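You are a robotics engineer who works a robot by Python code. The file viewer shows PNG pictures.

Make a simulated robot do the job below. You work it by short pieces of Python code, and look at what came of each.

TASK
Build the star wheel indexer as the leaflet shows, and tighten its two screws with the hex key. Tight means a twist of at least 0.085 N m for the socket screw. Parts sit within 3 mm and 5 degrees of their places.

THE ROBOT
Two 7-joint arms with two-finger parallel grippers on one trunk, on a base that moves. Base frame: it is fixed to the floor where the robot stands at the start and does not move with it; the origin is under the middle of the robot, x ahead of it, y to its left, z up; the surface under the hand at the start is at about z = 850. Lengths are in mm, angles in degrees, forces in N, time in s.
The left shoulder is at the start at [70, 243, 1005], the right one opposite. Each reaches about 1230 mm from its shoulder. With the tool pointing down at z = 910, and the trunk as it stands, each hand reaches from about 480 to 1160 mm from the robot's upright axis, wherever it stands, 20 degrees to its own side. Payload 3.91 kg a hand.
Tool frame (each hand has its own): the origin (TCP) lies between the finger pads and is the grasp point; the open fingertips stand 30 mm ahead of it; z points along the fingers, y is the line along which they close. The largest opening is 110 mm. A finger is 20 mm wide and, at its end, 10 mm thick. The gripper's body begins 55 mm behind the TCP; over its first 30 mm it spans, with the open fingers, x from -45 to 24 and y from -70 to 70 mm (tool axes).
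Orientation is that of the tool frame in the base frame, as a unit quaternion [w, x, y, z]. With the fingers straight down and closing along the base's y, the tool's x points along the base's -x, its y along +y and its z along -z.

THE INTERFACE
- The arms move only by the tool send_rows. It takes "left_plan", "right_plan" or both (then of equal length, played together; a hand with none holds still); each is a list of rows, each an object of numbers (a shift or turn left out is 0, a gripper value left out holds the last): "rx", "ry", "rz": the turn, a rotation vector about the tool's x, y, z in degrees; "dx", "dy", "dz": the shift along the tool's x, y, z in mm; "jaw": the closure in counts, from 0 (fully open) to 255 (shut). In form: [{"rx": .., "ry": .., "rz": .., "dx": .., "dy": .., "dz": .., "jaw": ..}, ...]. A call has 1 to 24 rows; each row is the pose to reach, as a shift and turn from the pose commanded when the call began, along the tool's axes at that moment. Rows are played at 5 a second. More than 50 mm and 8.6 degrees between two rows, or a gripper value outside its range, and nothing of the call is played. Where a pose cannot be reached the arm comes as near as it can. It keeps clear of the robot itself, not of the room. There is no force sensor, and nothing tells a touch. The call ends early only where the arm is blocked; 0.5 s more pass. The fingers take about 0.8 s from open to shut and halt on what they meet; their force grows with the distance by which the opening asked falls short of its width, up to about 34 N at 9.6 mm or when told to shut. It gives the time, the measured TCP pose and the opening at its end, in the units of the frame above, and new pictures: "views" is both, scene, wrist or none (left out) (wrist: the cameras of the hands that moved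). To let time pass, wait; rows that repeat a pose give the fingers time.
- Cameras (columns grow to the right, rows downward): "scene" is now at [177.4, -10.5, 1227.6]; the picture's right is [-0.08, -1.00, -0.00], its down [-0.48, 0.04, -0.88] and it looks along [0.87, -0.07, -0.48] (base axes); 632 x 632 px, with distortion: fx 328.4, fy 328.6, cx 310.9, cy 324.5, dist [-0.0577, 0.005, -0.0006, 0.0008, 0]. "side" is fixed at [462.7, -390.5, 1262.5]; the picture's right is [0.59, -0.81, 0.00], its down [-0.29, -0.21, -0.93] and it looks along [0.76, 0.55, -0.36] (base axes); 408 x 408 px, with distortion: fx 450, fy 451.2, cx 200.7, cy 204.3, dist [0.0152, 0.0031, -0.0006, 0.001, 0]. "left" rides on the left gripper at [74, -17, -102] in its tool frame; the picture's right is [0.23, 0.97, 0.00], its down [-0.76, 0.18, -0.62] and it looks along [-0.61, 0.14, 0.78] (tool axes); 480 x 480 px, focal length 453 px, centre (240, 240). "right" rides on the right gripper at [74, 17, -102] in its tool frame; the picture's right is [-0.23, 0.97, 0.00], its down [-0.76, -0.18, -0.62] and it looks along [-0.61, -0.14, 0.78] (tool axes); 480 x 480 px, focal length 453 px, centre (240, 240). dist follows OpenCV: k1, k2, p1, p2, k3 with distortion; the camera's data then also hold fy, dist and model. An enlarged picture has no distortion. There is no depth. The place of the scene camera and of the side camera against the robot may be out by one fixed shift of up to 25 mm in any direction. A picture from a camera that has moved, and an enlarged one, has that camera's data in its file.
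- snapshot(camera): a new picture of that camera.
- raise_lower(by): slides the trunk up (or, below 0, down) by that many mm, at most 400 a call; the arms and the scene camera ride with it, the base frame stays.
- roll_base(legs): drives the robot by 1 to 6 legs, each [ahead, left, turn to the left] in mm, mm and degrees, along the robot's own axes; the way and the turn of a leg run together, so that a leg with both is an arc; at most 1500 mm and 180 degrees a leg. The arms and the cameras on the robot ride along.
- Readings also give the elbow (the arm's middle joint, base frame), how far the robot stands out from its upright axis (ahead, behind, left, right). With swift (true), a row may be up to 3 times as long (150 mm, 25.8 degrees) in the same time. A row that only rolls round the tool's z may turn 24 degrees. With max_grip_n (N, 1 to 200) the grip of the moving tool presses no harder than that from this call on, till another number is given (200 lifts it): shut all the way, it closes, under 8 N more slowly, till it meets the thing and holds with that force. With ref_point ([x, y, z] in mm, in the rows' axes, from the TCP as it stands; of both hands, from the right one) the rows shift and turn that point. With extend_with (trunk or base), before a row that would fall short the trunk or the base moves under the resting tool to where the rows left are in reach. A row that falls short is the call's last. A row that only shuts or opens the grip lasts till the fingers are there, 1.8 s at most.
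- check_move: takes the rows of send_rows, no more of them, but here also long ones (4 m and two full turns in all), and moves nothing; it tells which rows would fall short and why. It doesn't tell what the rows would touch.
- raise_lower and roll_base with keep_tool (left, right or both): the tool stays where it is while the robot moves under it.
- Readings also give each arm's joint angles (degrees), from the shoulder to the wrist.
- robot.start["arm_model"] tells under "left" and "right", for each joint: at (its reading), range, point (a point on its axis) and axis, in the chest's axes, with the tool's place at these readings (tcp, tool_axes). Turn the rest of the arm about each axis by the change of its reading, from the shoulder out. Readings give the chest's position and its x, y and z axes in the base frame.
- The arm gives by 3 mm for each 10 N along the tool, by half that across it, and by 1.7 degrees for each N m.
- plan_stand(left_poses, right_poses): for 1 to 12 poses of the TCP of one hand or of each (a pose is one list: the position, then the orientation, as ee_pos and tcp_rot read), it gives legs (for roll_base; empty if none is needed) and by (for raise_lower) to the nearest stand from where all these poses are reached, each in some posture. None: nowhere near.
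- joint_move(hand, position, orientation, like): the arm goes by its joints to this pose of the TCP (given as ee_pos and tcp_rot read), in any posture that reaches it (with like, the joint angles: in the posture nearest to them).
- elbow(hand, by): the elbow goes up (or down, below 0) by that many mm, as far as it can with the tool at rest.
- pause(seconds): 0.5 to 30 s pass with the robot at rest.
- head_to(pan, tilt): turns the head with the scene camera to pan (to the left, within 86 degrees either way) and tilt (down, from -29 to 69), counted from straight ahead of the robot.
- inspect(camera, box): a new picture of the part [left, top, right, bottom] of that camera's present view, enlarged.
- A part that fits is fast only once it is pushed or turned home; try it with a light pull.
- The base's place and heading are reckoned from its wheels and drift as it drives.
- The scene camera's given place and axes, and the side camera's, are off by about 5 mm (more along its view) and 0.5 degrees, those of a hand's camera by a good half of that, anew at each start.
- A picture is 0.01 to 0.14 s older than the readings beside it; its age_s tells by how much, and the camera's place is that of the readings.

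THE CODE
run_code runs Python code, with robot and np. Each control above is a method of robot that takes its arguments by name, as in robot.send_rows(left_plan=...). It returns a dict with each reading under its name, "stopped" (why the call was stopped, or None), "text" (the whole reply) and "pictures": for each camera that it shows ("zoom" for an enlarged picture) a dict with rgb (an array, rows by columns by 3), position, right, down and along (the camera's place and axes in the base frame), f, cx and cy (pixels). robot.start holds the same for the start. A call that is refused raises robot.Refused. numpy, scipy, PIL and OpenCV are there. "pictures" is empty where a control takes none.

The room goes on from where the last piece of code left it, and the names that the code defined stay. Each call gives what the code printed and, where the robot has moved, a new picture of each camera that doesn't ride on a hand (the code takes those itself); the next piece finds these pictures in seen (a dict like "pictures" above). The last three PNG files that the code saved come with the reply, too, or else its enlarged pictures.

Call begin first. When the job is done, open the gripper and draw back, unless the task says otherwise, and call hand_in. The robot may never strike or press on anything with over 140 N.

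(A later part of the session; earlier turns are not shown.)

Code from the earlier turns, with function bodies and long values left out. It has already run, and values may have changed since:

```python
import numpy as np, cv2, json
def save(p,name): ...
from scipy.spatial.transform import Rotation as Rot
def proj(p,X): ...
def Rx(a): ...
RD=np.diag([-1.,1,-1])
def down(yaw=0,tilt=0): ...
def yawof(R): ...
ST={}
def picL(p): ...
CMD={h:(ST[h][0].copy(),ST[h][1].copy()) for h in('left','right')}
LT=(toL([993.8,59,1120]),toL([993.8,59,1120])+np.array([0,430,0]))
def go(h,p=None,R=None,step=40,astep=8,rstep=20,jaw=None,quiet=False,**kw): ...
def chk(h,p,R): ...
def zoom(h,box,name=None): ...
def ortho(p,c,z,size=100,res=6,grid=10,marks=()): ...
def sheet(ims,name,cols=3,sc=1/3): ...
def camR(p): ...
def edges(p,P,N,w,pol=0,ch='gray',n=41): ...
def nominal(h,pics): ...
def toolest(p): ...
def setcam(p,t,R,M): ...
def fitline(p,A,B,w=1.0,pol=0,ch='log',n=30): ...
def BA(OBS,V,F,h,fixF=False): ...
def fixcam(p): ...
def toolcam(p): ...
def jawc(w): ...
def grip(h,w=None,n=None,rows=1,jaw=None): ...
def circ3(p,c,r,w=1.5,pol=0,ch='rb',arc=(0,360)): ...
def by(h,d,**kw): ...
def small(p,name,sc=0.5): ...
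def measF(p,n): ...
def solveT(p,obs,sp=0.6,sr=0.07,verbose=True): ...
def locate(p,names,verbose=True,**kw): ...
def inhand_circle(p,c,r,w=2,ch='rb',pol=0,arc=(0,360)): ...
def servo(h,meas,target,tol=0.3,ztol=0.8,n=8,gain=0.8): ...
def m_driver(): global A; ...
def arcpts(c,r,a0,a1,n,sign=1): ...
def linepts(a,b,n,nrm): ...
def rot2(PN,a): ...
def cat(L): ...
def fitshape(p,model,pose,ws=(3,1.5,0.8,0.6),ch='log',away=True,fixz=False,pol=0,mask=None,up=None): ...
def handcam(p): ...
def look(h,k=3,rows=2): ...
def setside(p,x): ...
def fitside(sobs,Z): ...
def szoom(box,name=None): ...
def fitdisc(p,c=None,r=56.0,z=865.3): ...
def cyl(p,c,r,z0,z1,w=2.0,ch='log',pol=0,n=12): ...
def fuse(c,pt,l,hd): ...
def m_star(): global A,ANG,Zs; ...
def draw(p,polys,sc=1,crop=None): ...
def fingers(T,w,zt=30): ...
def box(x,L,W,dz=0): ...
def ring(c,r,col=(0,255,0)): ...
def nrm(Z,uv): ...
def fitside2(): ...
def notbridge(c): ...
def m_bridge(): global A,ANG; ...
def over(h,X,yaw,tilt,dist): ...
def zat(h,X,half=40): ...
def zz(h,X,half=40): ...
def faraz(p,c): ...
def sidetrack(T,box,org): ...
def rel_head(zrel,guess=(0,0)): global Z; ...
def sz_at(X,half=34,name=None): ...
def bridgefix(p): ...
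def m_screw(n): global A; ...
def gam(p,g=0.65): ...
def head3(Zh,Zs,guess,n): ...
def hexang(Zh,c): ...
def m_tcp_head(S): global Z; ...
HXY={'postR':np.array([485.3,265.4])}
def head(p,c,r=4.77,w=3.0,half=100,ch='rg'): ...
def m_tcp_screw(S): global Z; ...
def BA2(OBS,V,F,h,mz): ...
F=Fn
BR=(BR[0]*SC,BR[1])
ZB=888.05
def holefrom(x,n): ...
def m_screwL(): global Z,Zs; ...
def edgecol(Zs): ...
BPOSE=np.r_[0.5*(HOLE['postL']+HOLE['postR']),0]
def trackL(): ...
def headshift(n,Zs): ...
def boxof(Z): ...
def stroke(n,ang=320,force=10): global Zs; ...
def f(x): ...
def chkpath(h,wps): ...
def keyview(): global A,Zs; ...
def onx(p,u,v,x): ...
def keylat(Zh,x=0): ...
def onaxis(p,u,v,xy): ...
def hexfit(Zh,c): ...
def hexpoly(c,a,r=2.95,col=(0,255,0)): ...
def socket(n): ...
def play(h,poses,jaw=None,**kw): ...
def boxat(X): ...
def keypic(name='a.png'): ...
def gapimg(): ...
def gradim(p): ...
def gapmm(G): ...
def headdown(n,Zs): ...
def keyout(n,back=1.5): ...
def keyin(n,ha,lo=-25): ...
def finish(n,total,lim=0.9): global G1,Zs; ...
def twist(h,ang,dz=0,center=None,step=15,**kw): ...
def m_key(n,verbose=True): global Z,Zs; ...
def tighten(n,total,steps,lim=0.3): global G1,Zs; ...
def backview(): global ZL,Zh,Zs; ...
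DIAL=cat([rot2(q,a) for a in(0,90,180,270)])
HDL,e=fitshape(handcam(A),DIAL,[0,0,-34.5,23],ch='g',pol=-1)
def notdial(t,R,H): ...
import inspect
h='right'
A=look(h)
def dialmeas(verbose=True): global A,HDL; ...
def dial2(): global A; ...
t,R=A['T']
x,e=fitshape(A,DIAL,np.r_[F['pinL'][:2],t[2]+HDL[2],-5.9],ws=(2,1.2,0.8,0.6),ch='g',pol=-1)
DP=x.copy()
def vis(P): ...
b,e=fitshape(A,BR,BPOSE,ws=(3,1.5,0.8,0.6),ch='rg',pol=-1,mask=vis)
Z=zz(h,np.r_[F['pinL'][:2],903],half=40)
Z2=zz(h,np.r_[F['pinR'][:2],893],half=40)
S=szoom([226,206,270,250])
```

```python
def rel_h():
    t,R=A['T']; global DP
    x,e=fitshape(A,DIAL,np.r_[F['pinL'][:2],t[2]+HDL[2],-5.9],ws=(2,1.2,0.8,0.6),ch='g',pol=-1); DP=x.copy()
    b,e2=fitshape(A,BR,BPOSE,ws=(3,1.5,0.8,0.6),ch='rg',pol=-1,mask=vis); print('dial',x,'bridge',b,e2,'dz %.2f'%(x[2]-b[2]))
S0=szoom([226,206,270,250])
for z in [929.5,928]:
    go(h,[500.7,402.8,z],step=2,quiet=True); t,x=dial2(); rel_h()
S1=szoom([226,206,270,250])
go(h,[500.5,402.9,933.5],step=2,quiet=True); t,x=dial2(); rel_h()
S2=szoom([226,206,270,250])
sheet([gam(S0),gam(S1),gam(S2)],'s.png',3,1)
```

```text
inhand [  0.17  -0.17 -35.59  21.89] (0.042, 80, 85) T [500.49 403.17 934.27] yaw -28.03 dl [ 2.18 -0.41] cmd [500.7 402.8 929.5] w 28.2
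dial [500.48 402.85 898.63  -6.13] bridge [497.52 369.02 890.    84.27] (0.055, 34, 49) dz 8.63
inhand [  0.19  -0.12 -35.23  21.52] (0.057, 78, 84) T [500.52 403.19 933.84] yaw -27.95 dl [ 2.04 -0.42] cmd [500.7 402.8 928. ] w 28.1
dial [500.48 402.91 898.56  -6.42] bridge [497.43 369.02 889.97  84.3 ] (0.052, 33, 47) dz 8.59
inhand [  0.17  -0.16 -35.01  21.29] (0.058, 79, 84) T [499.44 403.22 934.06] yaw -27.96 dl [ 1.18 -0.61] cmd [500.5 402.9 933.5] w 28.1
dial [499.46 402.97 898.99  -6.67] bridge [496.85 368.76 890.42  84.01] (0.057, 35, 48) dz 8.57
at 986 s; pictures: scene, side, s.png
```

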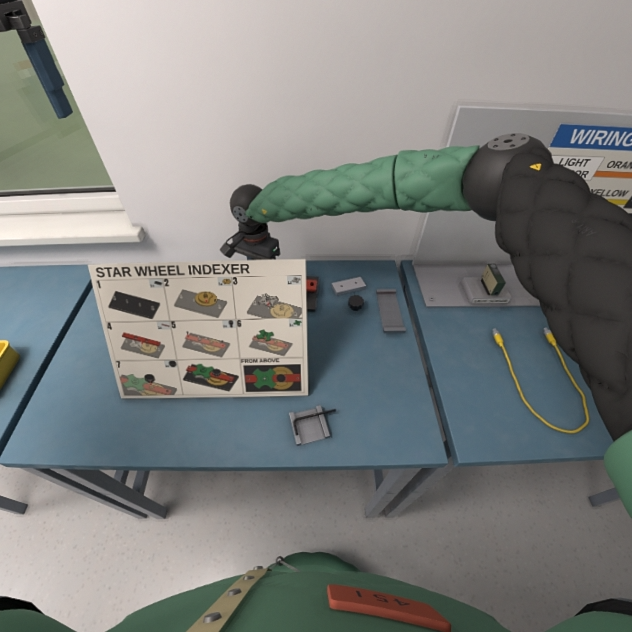

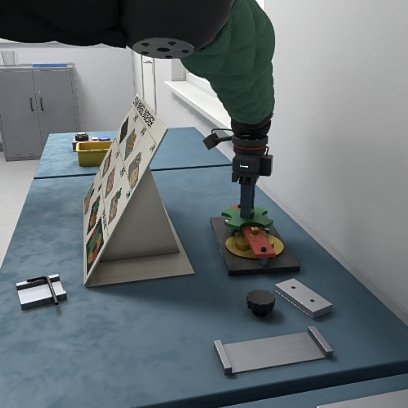

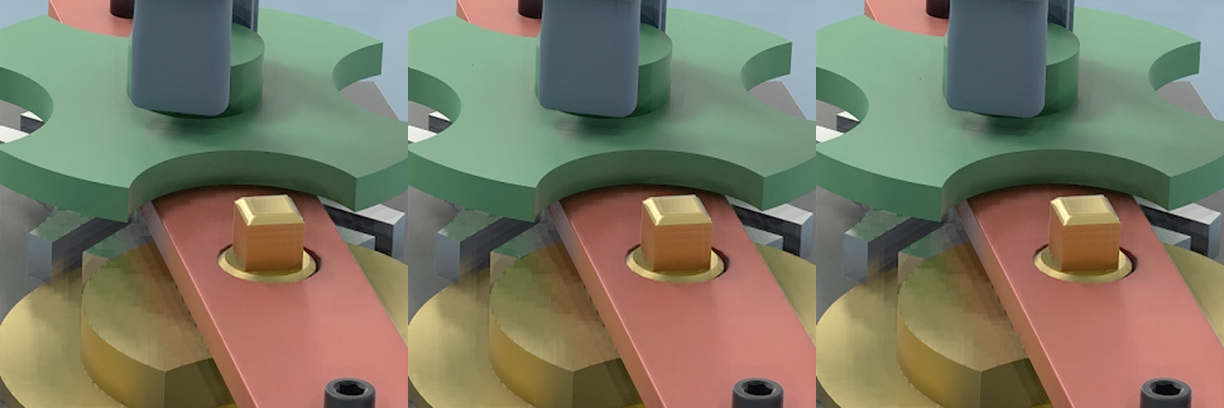

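```python
grip(h,48,rows=2)
by(h,[0,0,25],step=10,quiet=True)
go(h,[492,380,1010],down(-28),step=25)
A=look(h); small(gam(A),'a.png',0.7)
x,e=fitshape(A,DIAL,np.r_[F['pinL'][:2],897,-5.9],ws=(2,1.2,0.8,0.6),ch='g',pol=-1); print(x,e)
S=szoom([216,190,284,258]); save(gam(S),'s.png')
```

```text
right width 48.1 
right p [ 490.6  380.1 1009.4] yaw -28.0 z [-0.  0. -1.] | meas-cmd [-1.4  0.1 -0.6] [0.1  0.13 0.02] | w 48.1 J [92.6, 11.9, -107.6, 81.2, -85.1, 73.2, -84.3] elb [ 262.  -52. 1348.] clr 176 t 989.5 
[499.11 403.31 899.93  -6.61] (0.045, 93, 104)
at 990 s; pictures: scene, side, a.png, s.png
```

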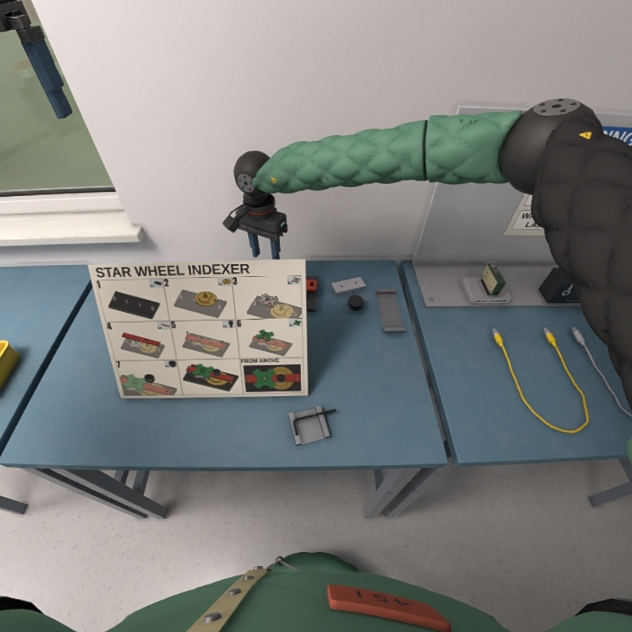

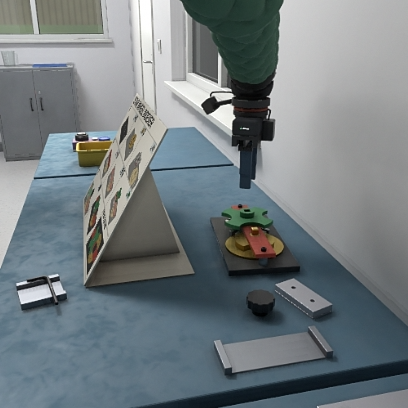

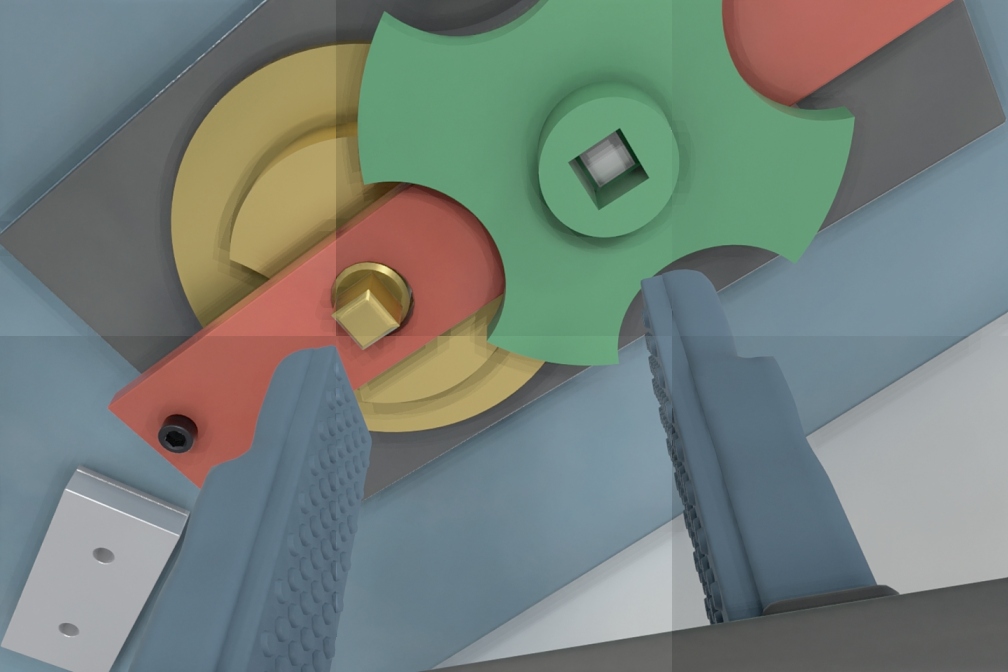

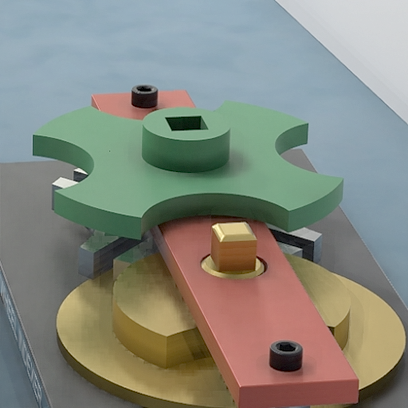

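```python
ims=[]
for box in [[112,348,182,418],[176,345,246,415],[238,345,308,415],[236,305,306,375]]:
    z=robot.inspect(camera='scene',box=box)['pictures']['zoom']['rgb']; ims.append(z)
sheet(ims,'l.png',2,1)
S=szoom([226,268,294,336]); save(cv2.resize(gam(S,0.5),None,fx=2,fy=2,interpolation=cv2.INTER_CUBIC),'s.png')
```

```text
at 990 s; pictures: l.png, s.png
```

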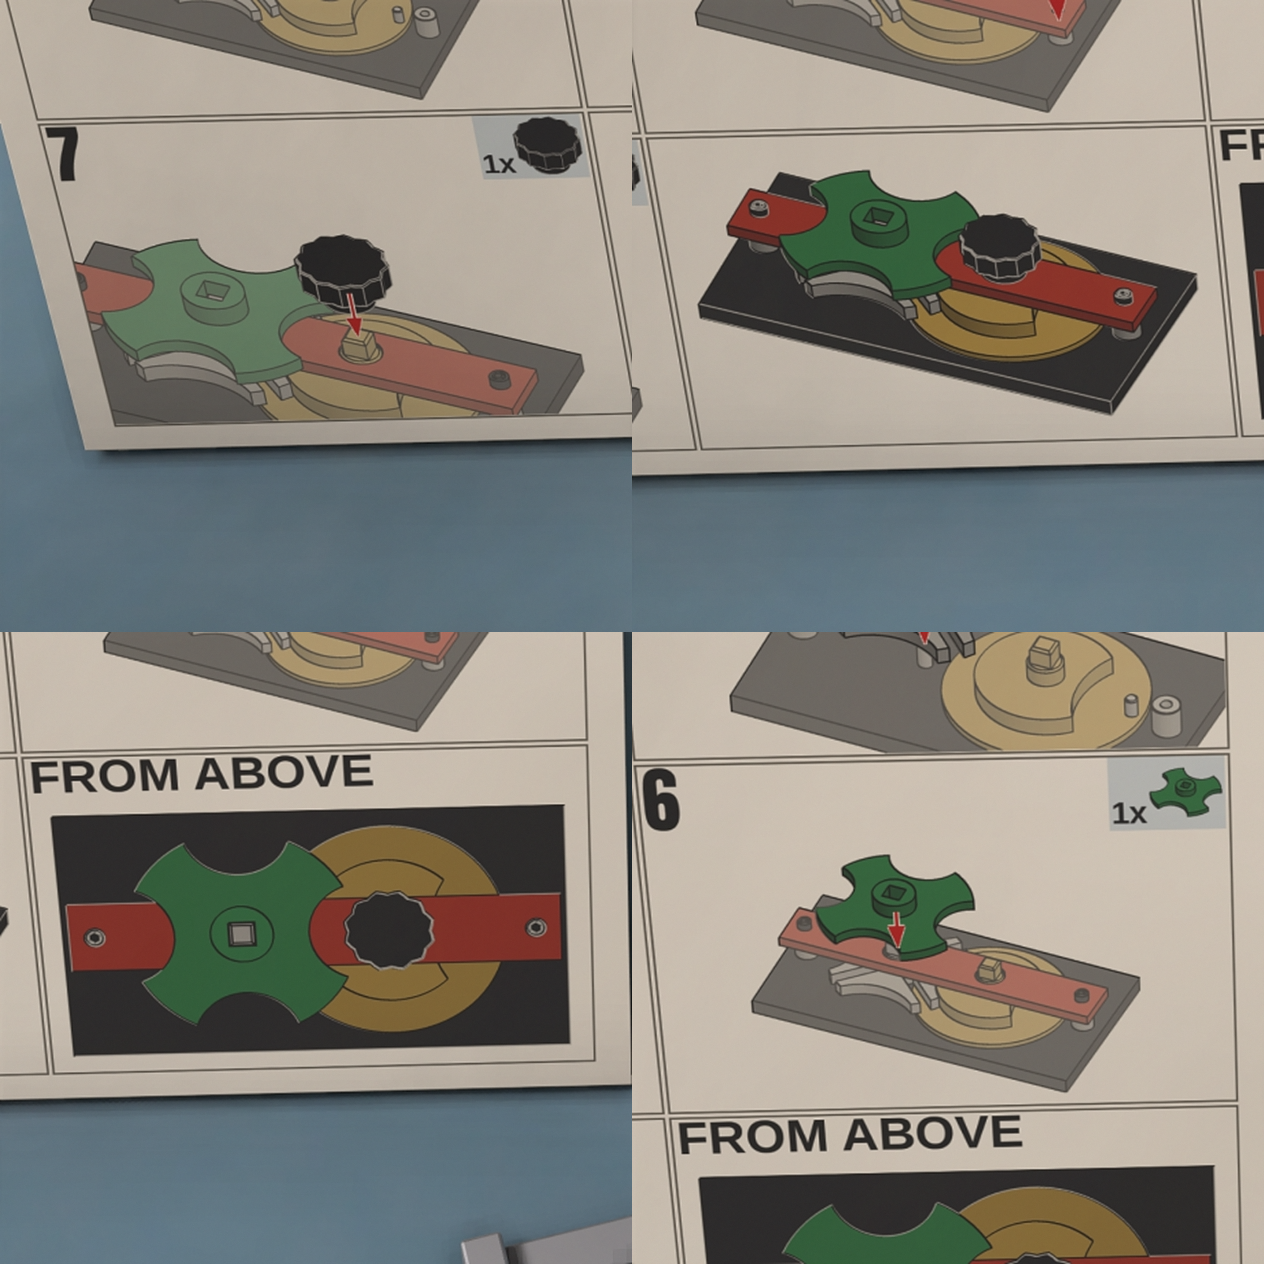

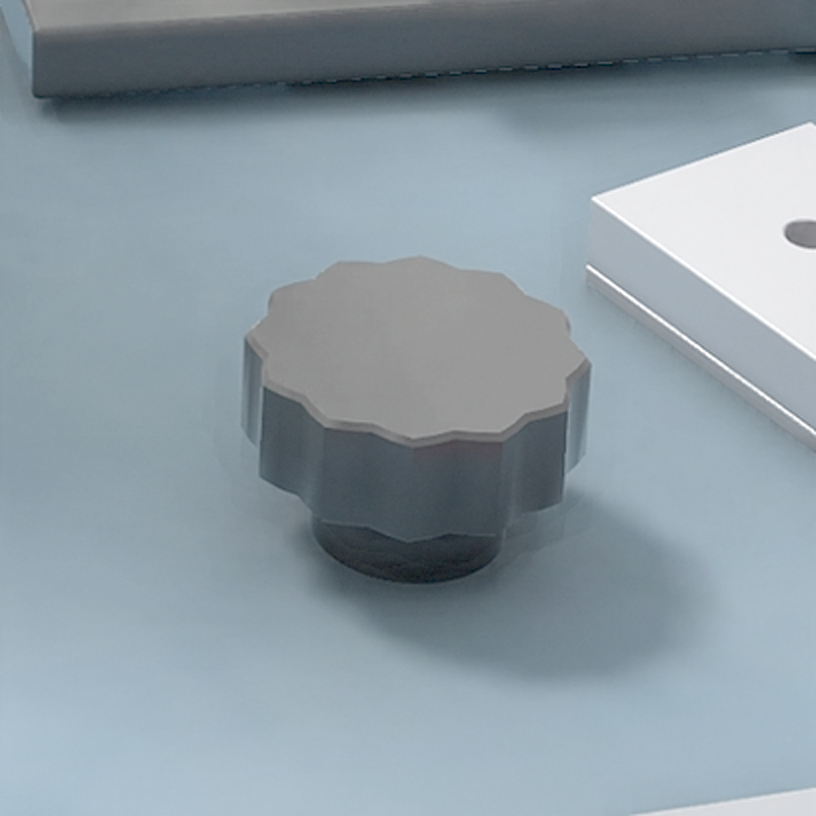

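```python
go(h,[490,200,1010],down(-10),quiet=True)
go(h,[445,152,975],down(0))
K1=look(h)
go(h,[470,140,945],down(0),quiet=True)
K2=look(h)
sheet([gam(K1),gam(K2)],'a.png',2,0.5)
sheet([gam(ortho(K1,[424,152],877,70,8)),gam(ortho(K2,[424,152],877,70,8))],'o.png',2,1)
```

```text
right p [444.59 150.2  974.5 ] yaw 0.2 z [-0.    0.01 -1.  ] | meas-cmd [-0.41 -1.8  -0.5 ] [0.32 0.12 0.17] | w 48.1 J [92.9, 34.5, -111.5, 98.6, -90.8, 69.5, -117.0] elb [ 189. -253. 1340.] clr 201 t 993.0
at 996 s; pictures: scene, side, a.png, o.png
```

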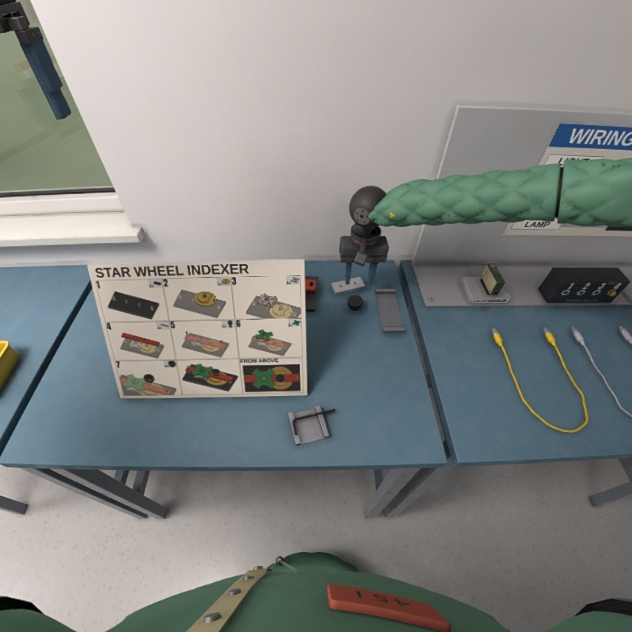

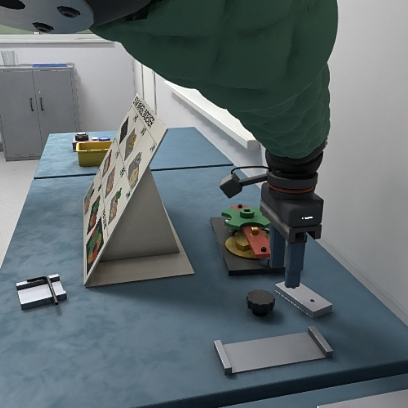

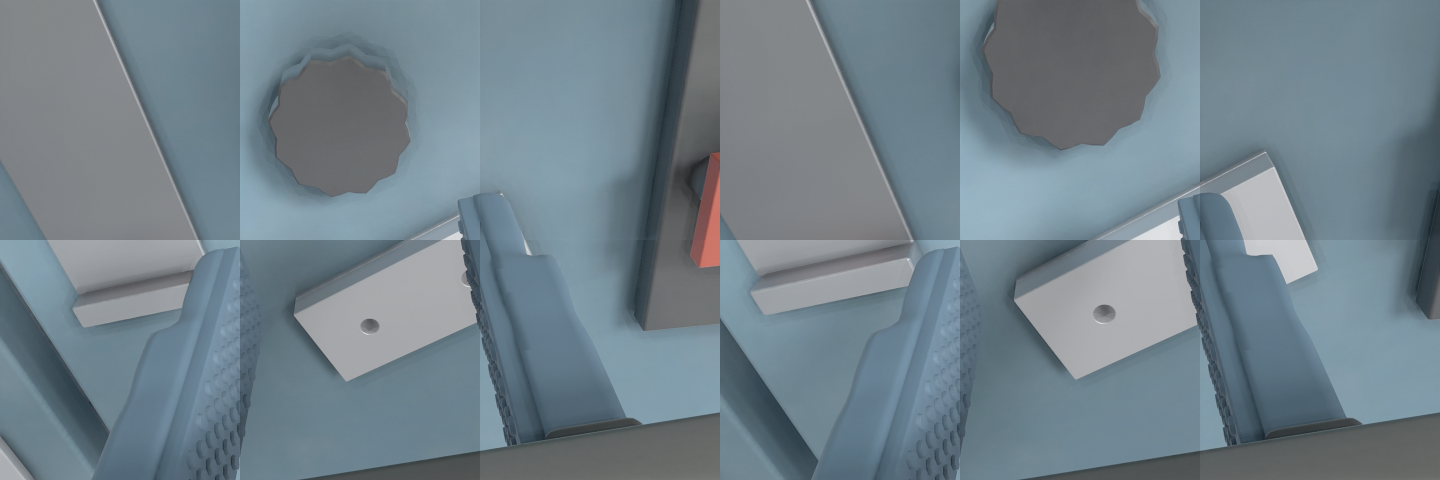

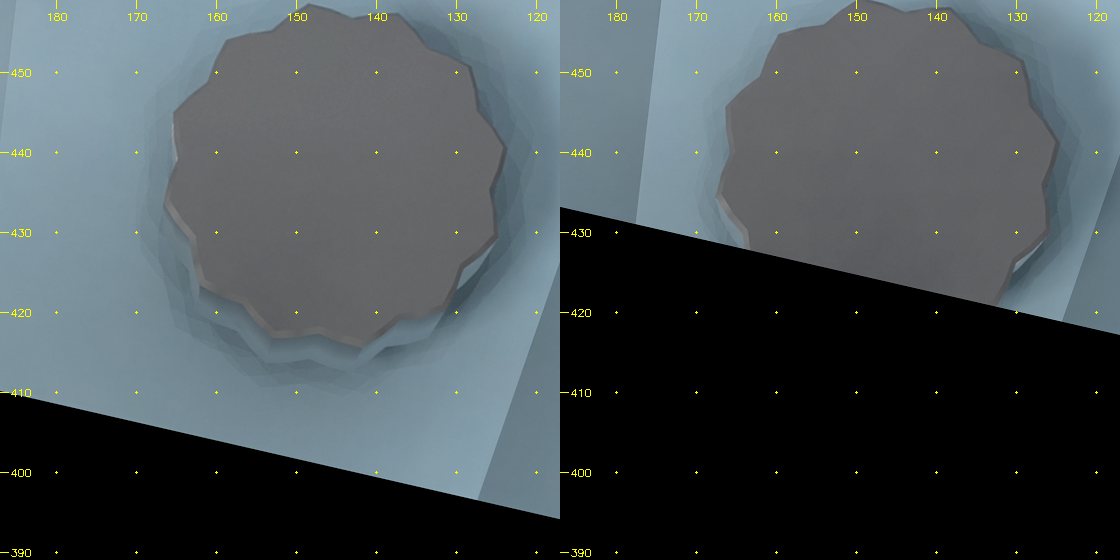

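```python
def knobmodel(Ro=21.5,Ri=19.7):
    P=[];N=[]
    for i in range(24):
        a0=np.radians(15*i);a1=np.radians(15*(i+1)); r0,r1=(Ro,Ri) if i%2==0 else (Ri,Ro)
        p0=r0*np.array([np.cos(a0),np.sin(a0)]);p1=r1*np.array([np.cos(a1),np.sin(a1)]);d=(p1-p0)/np.linalg.norm(p1-p0)
        for s in np.linspace(0.2,0.8,5): P.append(p0+(p1-p0)*s);N.append([d[1],-d[0]])
    return np.array(P),np.array(N)
for Ro,Ri in [(21.5,19.7),(21.5,20),(22,20.2),(22,20.5),(21,19.5)]:
    M=knobmodel(Ro,Ri)
    print(Ro,Ri,[fitshape(K,M,[437.2,145.3,877,9.],ws=(2,1.2,0.8,0.6),ch='rb',pol=-1) for K in (K1,K2)])
S=sz_at([437,145,868],half=34)
KN=knobmodel(21.5,19.8)
x,e=fitshape(K1,KN,[437.2,145.3,877,9.],ws=(2,1.2,0.8,0.6),ch='rb',pol=-1)
def kpoly(x,z=None,Ro=21.5,Ri=19.8):
    a=np.radians(x[3]+15*np.arange(25)); r=np.where(np.arange(25)%2==0,Ro,Ri)
    return np.c_[x[0]+r*np.cos(a),x[1]+r*np.sin(a),np.full(25,x[2] if z is None else z)]
S['rgb']=gam(S,0.5)
save(draw(S,[(kpoly(x),(255,0,0)),(kpoly(x,x[2]-14),(255,255,0)),ring([x[0],x[1],850],12)],sc=2),'s.png')
```

```text
21.5 19.7 [(array([435.9 , 145.42, 879.86,   8.95]), (0.048, 71, 71)), (array([436.98, 146.18, 879.64,   8.87]), (0.036, 72, 76))]
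21.5 20 [(array([436.25, 145.31, 878.75,   9.05]), (0.076, 63, 71)), (array([437.29, 146.11, 878.51,   8.96]), (0.069, 65, 76))]
22 20.2 [(array([437.55, 144.93, 875.05,   8.94]), (0.052, 71, 71)), (array([438.05, 145.9 , 875.51,   8.87]), (0.044, 71, 76))]
22 20.5 [(array([437.93, 144.81, 873.91,   9.04]), (0.08, 62, 71)), (array([438.34, 145.84, 874.43,   8.95]), (0.075, 64, 76))]
21 19.5 [(array([434.57, 145.81, 883.62,   9.02]), (0.065, 63, 71)), (array([436.24, 146.38, 882.57,   8.95]), (0.064, 68, 76))]
at 996 s; pictures: s.png
```

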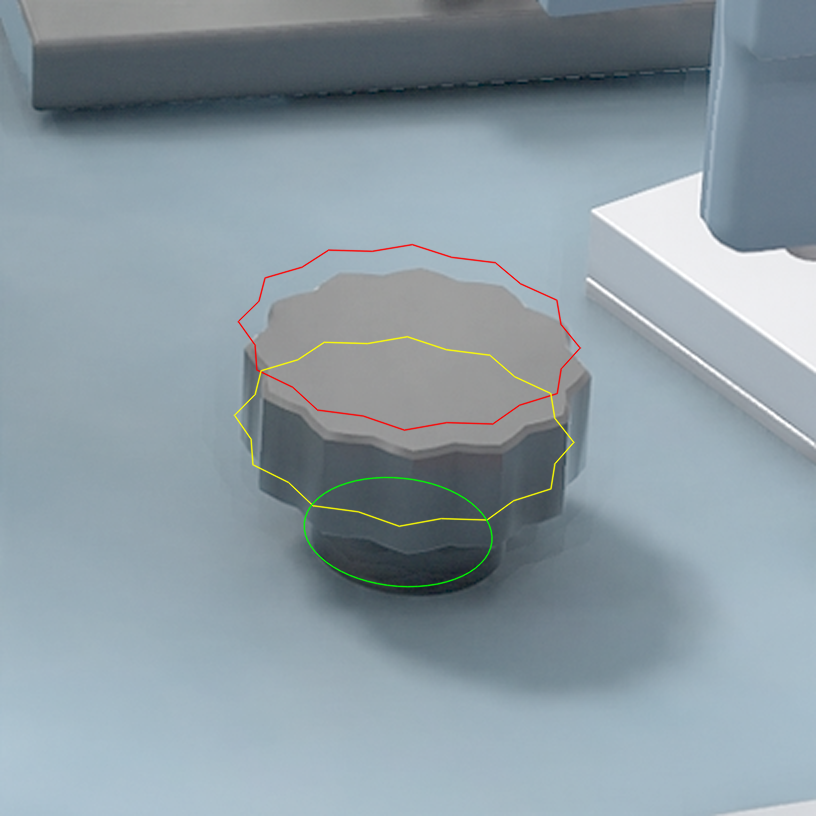

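```python
KN=knobmodel(22,20.15)
kx=np.mean([fitshape(K,KN,[437.5,145.3,875.5,9.],ws=(2,1.2,0.8,0.6),ch='rb',pol=-1)[0] for K in (K1,K2)],0); print(kx)
grip(h,62)
go(h,[kx[0]+1,kx[1]+0.5,925],down(kx[3]-15),step=20)
K3=look(h); x,e=fitshape(K3,KN,kx,ws=(2,1.2,0.8,0.6),ch='rb',pol=-1); print(x,e,K3['T'][0], fitshape(handcam(K3),KN,[*(RD@K3['T'][1].T@(x[:3]-K3['T'][0])),15],ws=(2,1.2,0.8,0.6),ch='rb',pol=-1))
small(gam(K3),'a.png',0.6)
save(gam(ortho(K1,[450,145],862,(110,160),4)),'o.png')
S=sz_at([437,145,878],half=34);S['rgb']=gam(S,0.5)
save(draw(S,[(kpoly(kx,None,22,20.15),(255,0,0)),(kpoly(kx,kx[2]-14,22,20.15),(255,255,0)),ring([kx[0],kx[1],850],12)],sc=2),'s.png')
```

```text
[437.75 145.43 875.48   8.9 ]
right width 61.7 
right p [438.4  146.33 923.2 ] yaw -5.9 z [-0. -0. -1.] | meas-cmd [-0.35  0.4  -1.8 ] [-0.03  0.11  0.21] | w 61.7 J [89.6, 33.9, -113.1, 97.1, -93.6, 66.7, -110.7] elb [ 191. -248. 1316.] clr 194 t 997.0 
[437.3  145.83 875.78   8.92] (0.078, 69, 71) [438.81 145.7  923.14] (array([ -1.23,  -0.08, -47.39,  14.74]), (0.081, 69, 71))
at 997 s; pictures: scene, side, a.png, o.png, s.png
```

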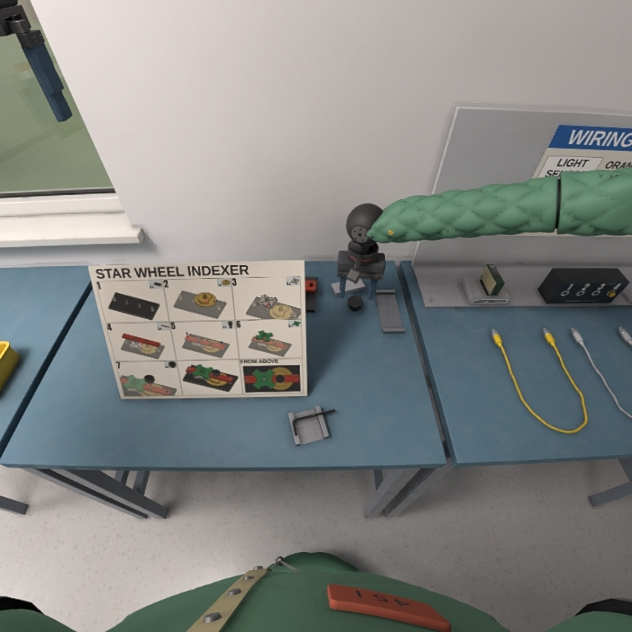

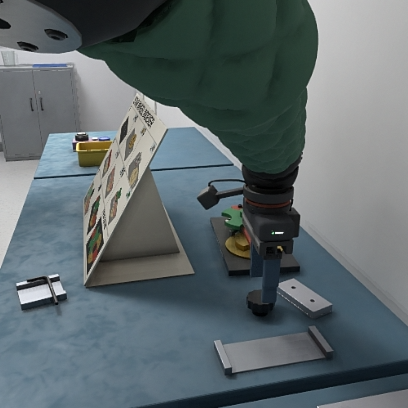

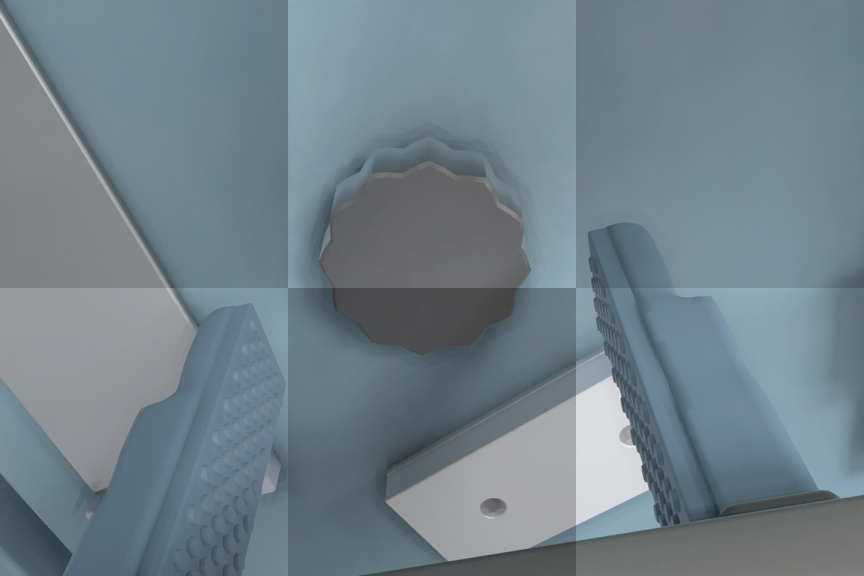

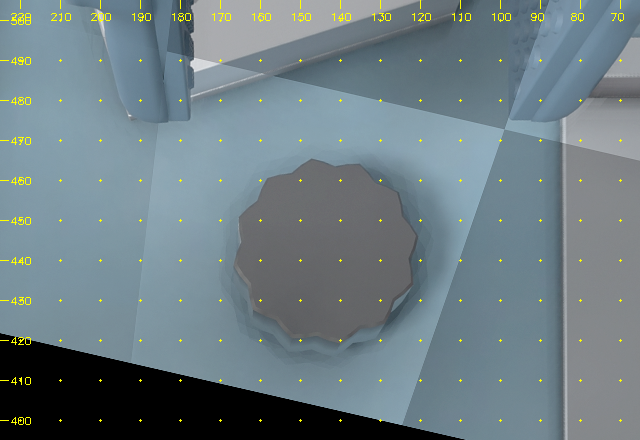

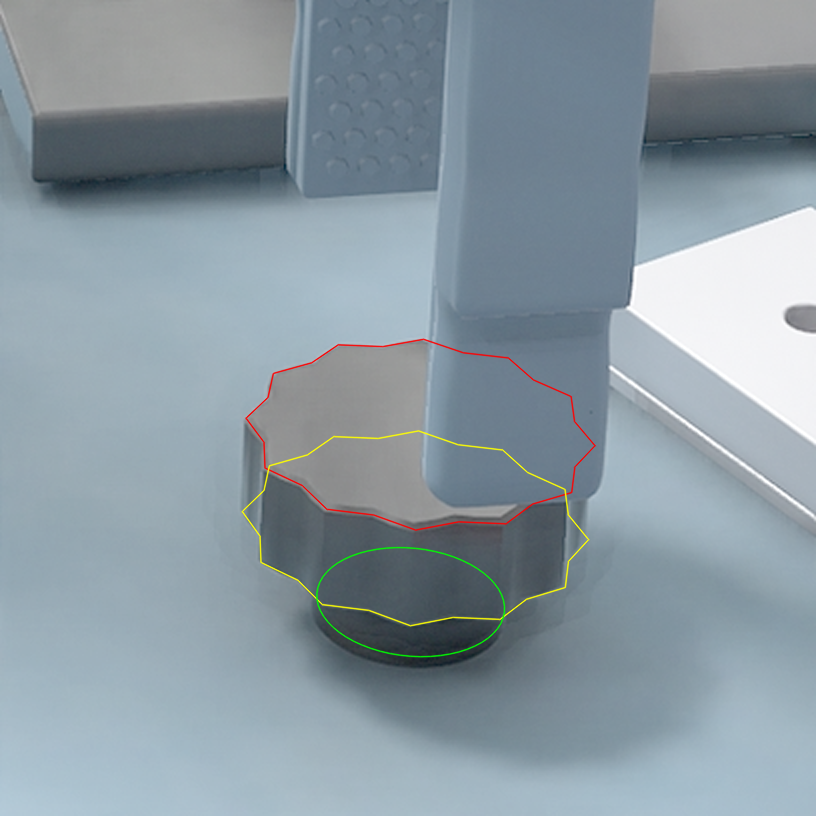

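```python
def knobin(p0=None,verbose=True):
    global A,HK
    A=look(h); q=handcam(A)
    def m(P):
        return np.abs(P[:,1])<18.5
    x,e=fitshape(q,KN,HK if p0 is None else p0,ws=(2.5,1.5,0.8,0.6),ch='rb',pol=-1,mask=m)
    if verbose: print('inhand',x,e,'T',A['T'][0],'yaw %.2f'%yawof(A['T'][1]))
    HK=x; return x
go(h,[437.6,145.9,893.5],step=10)
knobin([0,0,-17,15])
small(gam(A),'a.png',0.6)
S=sz_at([437,145,878],half=34);save(gam(S,0.5),'s.png')
```

```text
right p [437.57 146.66 892.3 ] yaw -5.8 z [-0.  0. -1.] | meas-cmd [-0.03  0.76 -1.2 ] [0.04 0.25 0.32] | w 61.7 J [87.5, 33.3, -113.6, 95.8, -95.1, 65.2, -110.7] elb [ 194. -247. 1299.] clr 197 t 998.8 
inhand [  0.51  -0.23 -16.53  14.66] (0.045, 46, 48) T [437.95 146.92 891.99] yaw -5.78
at 999 s; pictures: scene, side, a.png, s.png
```

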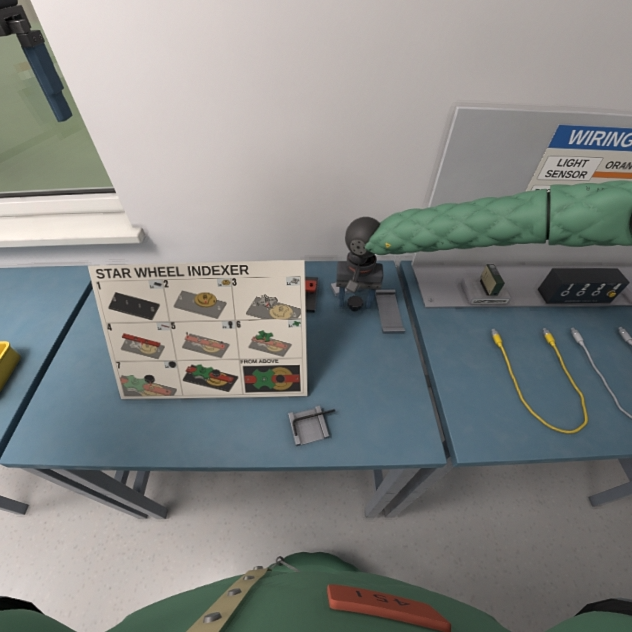

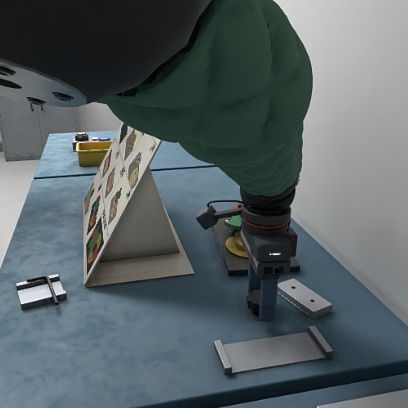

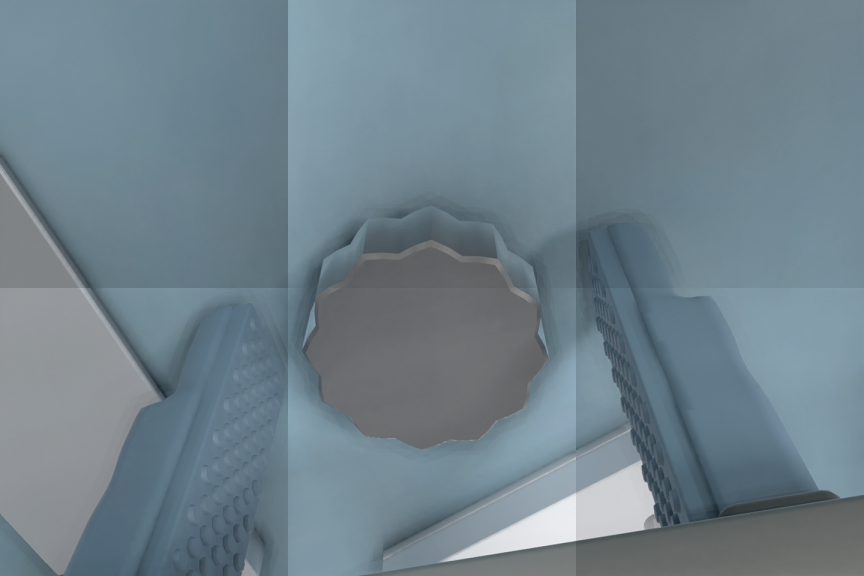

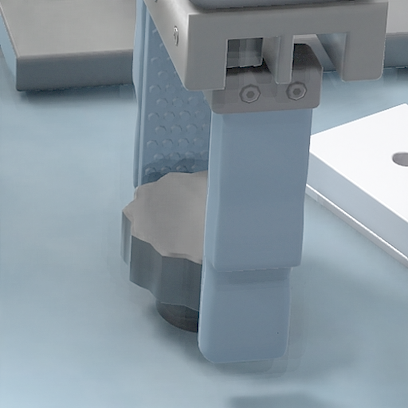

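```python
grip(h,47); grip(h,jaw=255,n=200,rows=3)
knobin()
by(h,[0,0,30],step=10,quiet=True); knobin()
go(h,[430,100,1050],step=30)
knobin()
small(gam(A),'a.png',0.6)
sc=picL(robot.snapshot(camera='scene')['pictures']['scene']); print(sc['position'],sc['along'])
print(LT, ST['r'].keys())
```

```text
right width 47.0 
right width 42.6 
inhand [  1.34  -0.32 -16.98  15.4 ] (0.052, 45, 48) T [436.85 146.13 891.89] yaw -5.87
inhand [  0.52  -0.09 -15.94  14.33] (0.048, 44, 48) T [437.81 146.05 922.51] yaw -5.81
right p [ 430.33  100.06 1048.5 ] yaw -5.8 z [-0. -0. -1.] | meas-cmd [ 0.33  0.06 -1.5 ] [-0.03  0.11  0.32] | w 42.6 J [98.5, 40.7, -110.6, 103.6, -87.5, 73.8, -113.4] elb [ 154. -299. 1384.] clr 253 t 1004.4 
inhand [  1.11  -0.26 -16.61  15.07] (0.063, 41, 48) T [ 429.26   99.2  1049.54] yaw -5.78
[-182.82  272.59 1512.9 ] [ 0.63 -0.01 -0.77]
(array([ 301.97,  283.18, 1120.  ]), array([ 301.97,  713.18, 1120.  ])) dict_keys(['stopped', 'text', 't', 'left_ee_pos', 'left_tcp_rot', 'left_width', 'left_joint angles', 'left_elbow', 'right_ee_pos', 'right_tcp_rot', 'right_width', 'right_joint angles', 'right_elbow', 'trunk travel left (down, up)', 'robot x, y, heading', 'stands out', 'chest position', 'chest axes', 'head pan, tilt', 'pictures'])
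at 1005 s; pictures: scene, side, a.png
```

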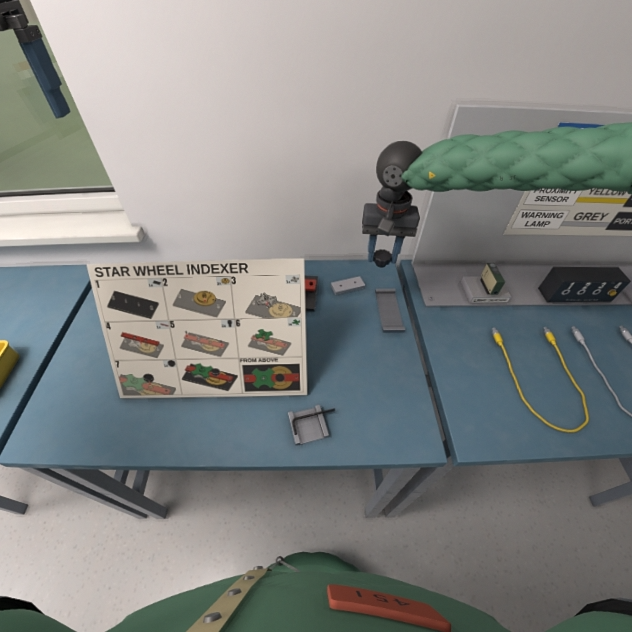

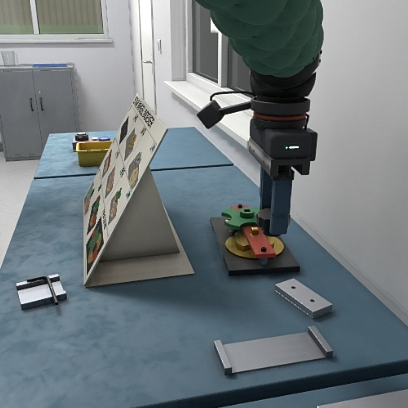

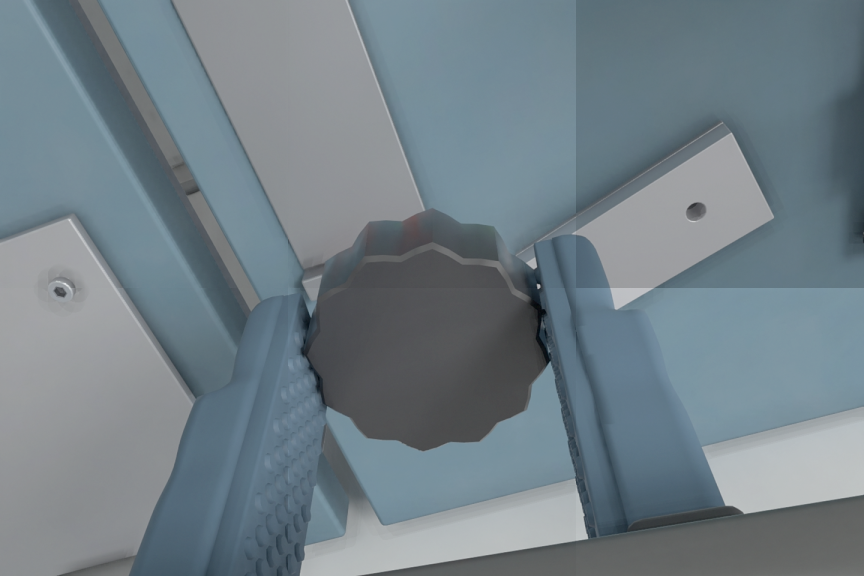

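```python
HK=np.array([0.9,-0.2,-16.6,14.9]); R0k=CMD[h][1].copy()
go(h,[330,80,1250],step=40)
d=np.array([-0.55,0.83,0.0]); d/=np.linalg.norm(d)
ax=np.cross([0,0,-1],d); Rv=Rot.from_rotvec(ax/np.linalg.norm(ax)*np.pi/2).as_matrix()@R0k
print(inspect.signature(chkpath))
chk(h,[170,150,1420],Rv)
```

```text
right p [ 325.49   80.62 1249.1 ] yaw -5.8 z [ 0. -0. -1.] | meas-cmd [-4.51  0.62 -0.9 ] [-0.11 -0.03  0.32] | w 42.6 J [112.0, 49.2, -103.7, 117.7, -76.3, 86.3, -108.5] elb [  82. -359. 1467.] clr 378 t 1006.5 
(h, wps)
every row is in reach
at 1006 s; pictures: scene, side
```

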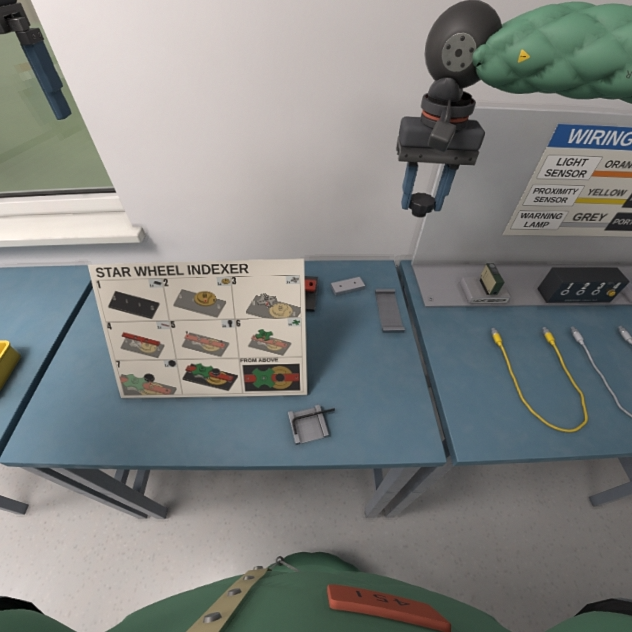

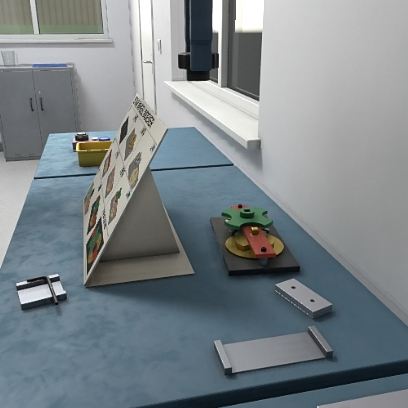

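```python
t,R=ST[h]; SP=sz_at(t+[0,0,-28],half=34); SPT=(t.copy(),R.copy())
save(cv2.resize(gam(SP,0.6),None,fx=2,fy=2,interpolation=cv2.INTER_CUBIC),'s.png')
go(h,[170,150,1420],Rv,step=25,astep=6)
sc=picL(robot.snapshot(camera='scene')['pictures']['scene']); t,R=ST[h]
kc=t+R[:,2]*43; u,v=proj(sc,kc); print(u,v, (sc['position']-kc)/np.linalg.norm(sc['position']-kc)@R[:,2])
```

```text
right p [ 168.64  151.07 1419.  ] yaw -56.7 z [-0.55  0.83  0.  ] | meas-cmd [-1.36  1.07 -1.  ] [0.11 0.3  0.11] | w 42.6 J [90.8, 61.8, -79.8, 125.2, 1.8, 60.7, -130.6] elb [  11. -432. 1342.] clr 417 t 1010.5 
402.2055131813619 106.829181285325 0.7164884491769083
at 1011 s; pictures: scene, side, s.png
```

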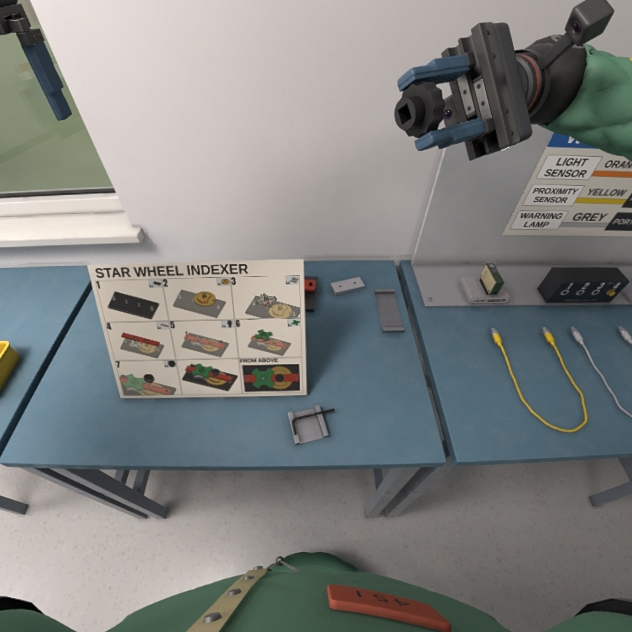

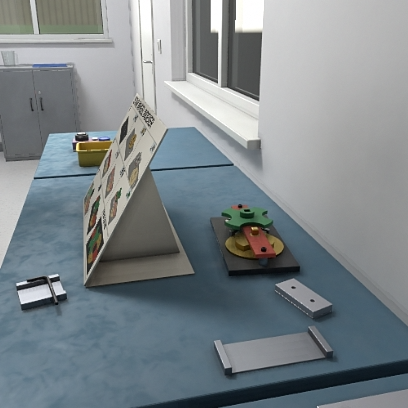

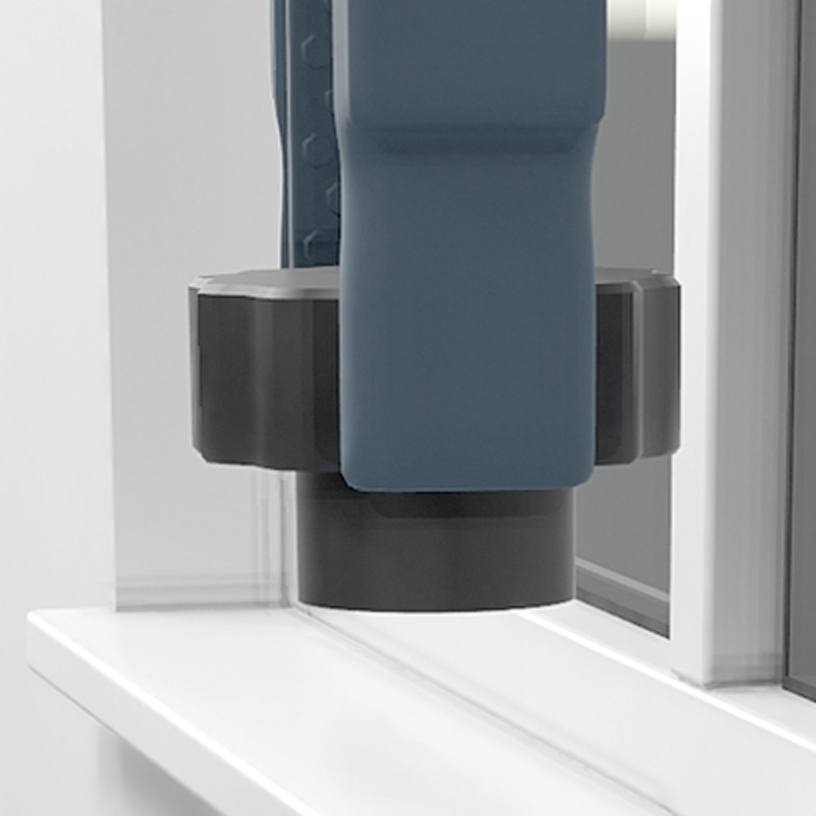

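```python
Z=zoom('scene',[360,58,466,164]); t,R=ST[h]
print(Z.keys(), Z['f'],Z['cx'],Z['cy'],Z['position'])
# express the picture in the hand frame
Q=R@RD.T   # hand frame -> L
Zh={k:v for k,v in Z.items()}
Zh['position']=Q.T@(Z['position']-t)
for k in ['right','down','along']: Zh[k]=Q.T@Z[k]
Zh['rgb']=gam(Z,0.5)
save(Zh['rgb'],'z.png')
save(ortho(Zh,[0,0],-44,70,10),'o.png')
```

```text
dict_keys(['position', 'right', 'down', 'along', 'f', 'cx', 'cy', 'age_s', 'rgb']) 1767.8 -256.5 1507.7 [-184.74  271.29 1515.3 ]
at 1011 s; pictures: z.png, o.png
```

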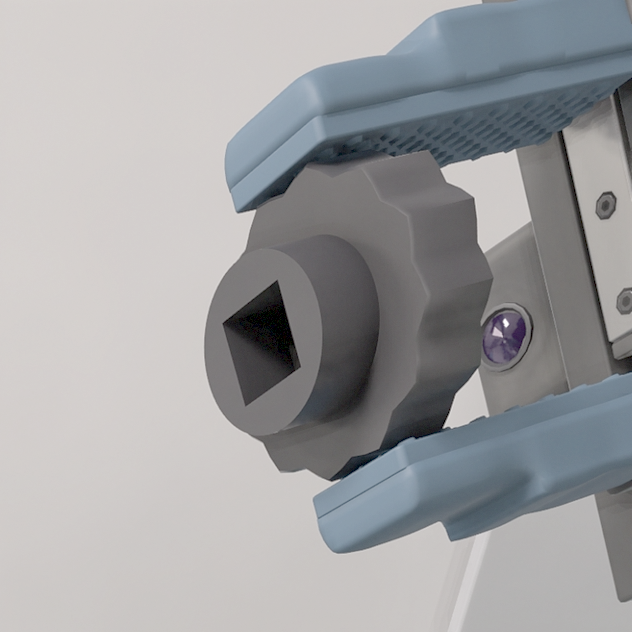

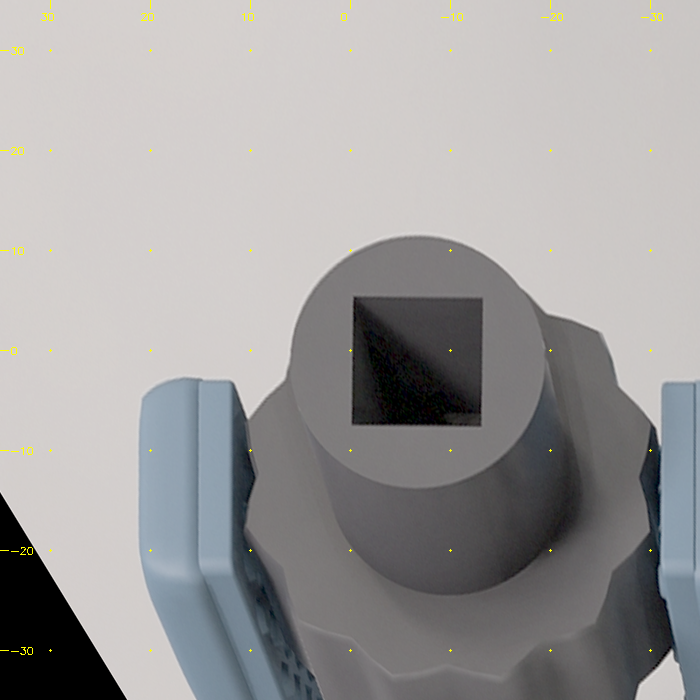

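```python
go(h,[330,80,1250],R0k,step=25,astep=6)
go(h,[470,150,1060],down(-6.1),step=35,quiet=True)
go(h,[492,330,1000],step=30,quiet=True)
go(h,[492.5,334,965],step=15)
A=look(h); small(gam(A),'a.png',0.7)
S=szoom([216,190,284,258]); save(gam(S),'s.png')
```

```text
right p [ 328.62   79.65 1247.5 ] yaw -5.8 z [-0.  0. -1.] | meas-cmd [-1.38 -0.35 -2.5 ] [0.18 0.18 0.32] | w 42.6 J [111.9, 49.3, -103.7, 117.6, -76.1, 86.0, -108.6] elb [  78. -358. 1467.] clr 378 t 1014.1 
right p [492.39 334.16 962.4 ] yaw -5.8 z [-0.  0. -1.] | meas-cmd [-0.11  0.16 -2.6 ] [0.22 0.07 0.31] | w 42.6 J [90.3, 15.4, -109.5, 82.6, -87.4, 70.3, -108.0] elb [ 256.  -87. 1327.] clr 161 t 1020.9
at 1021 s; pictures: scene, side, a.png, s.png
```

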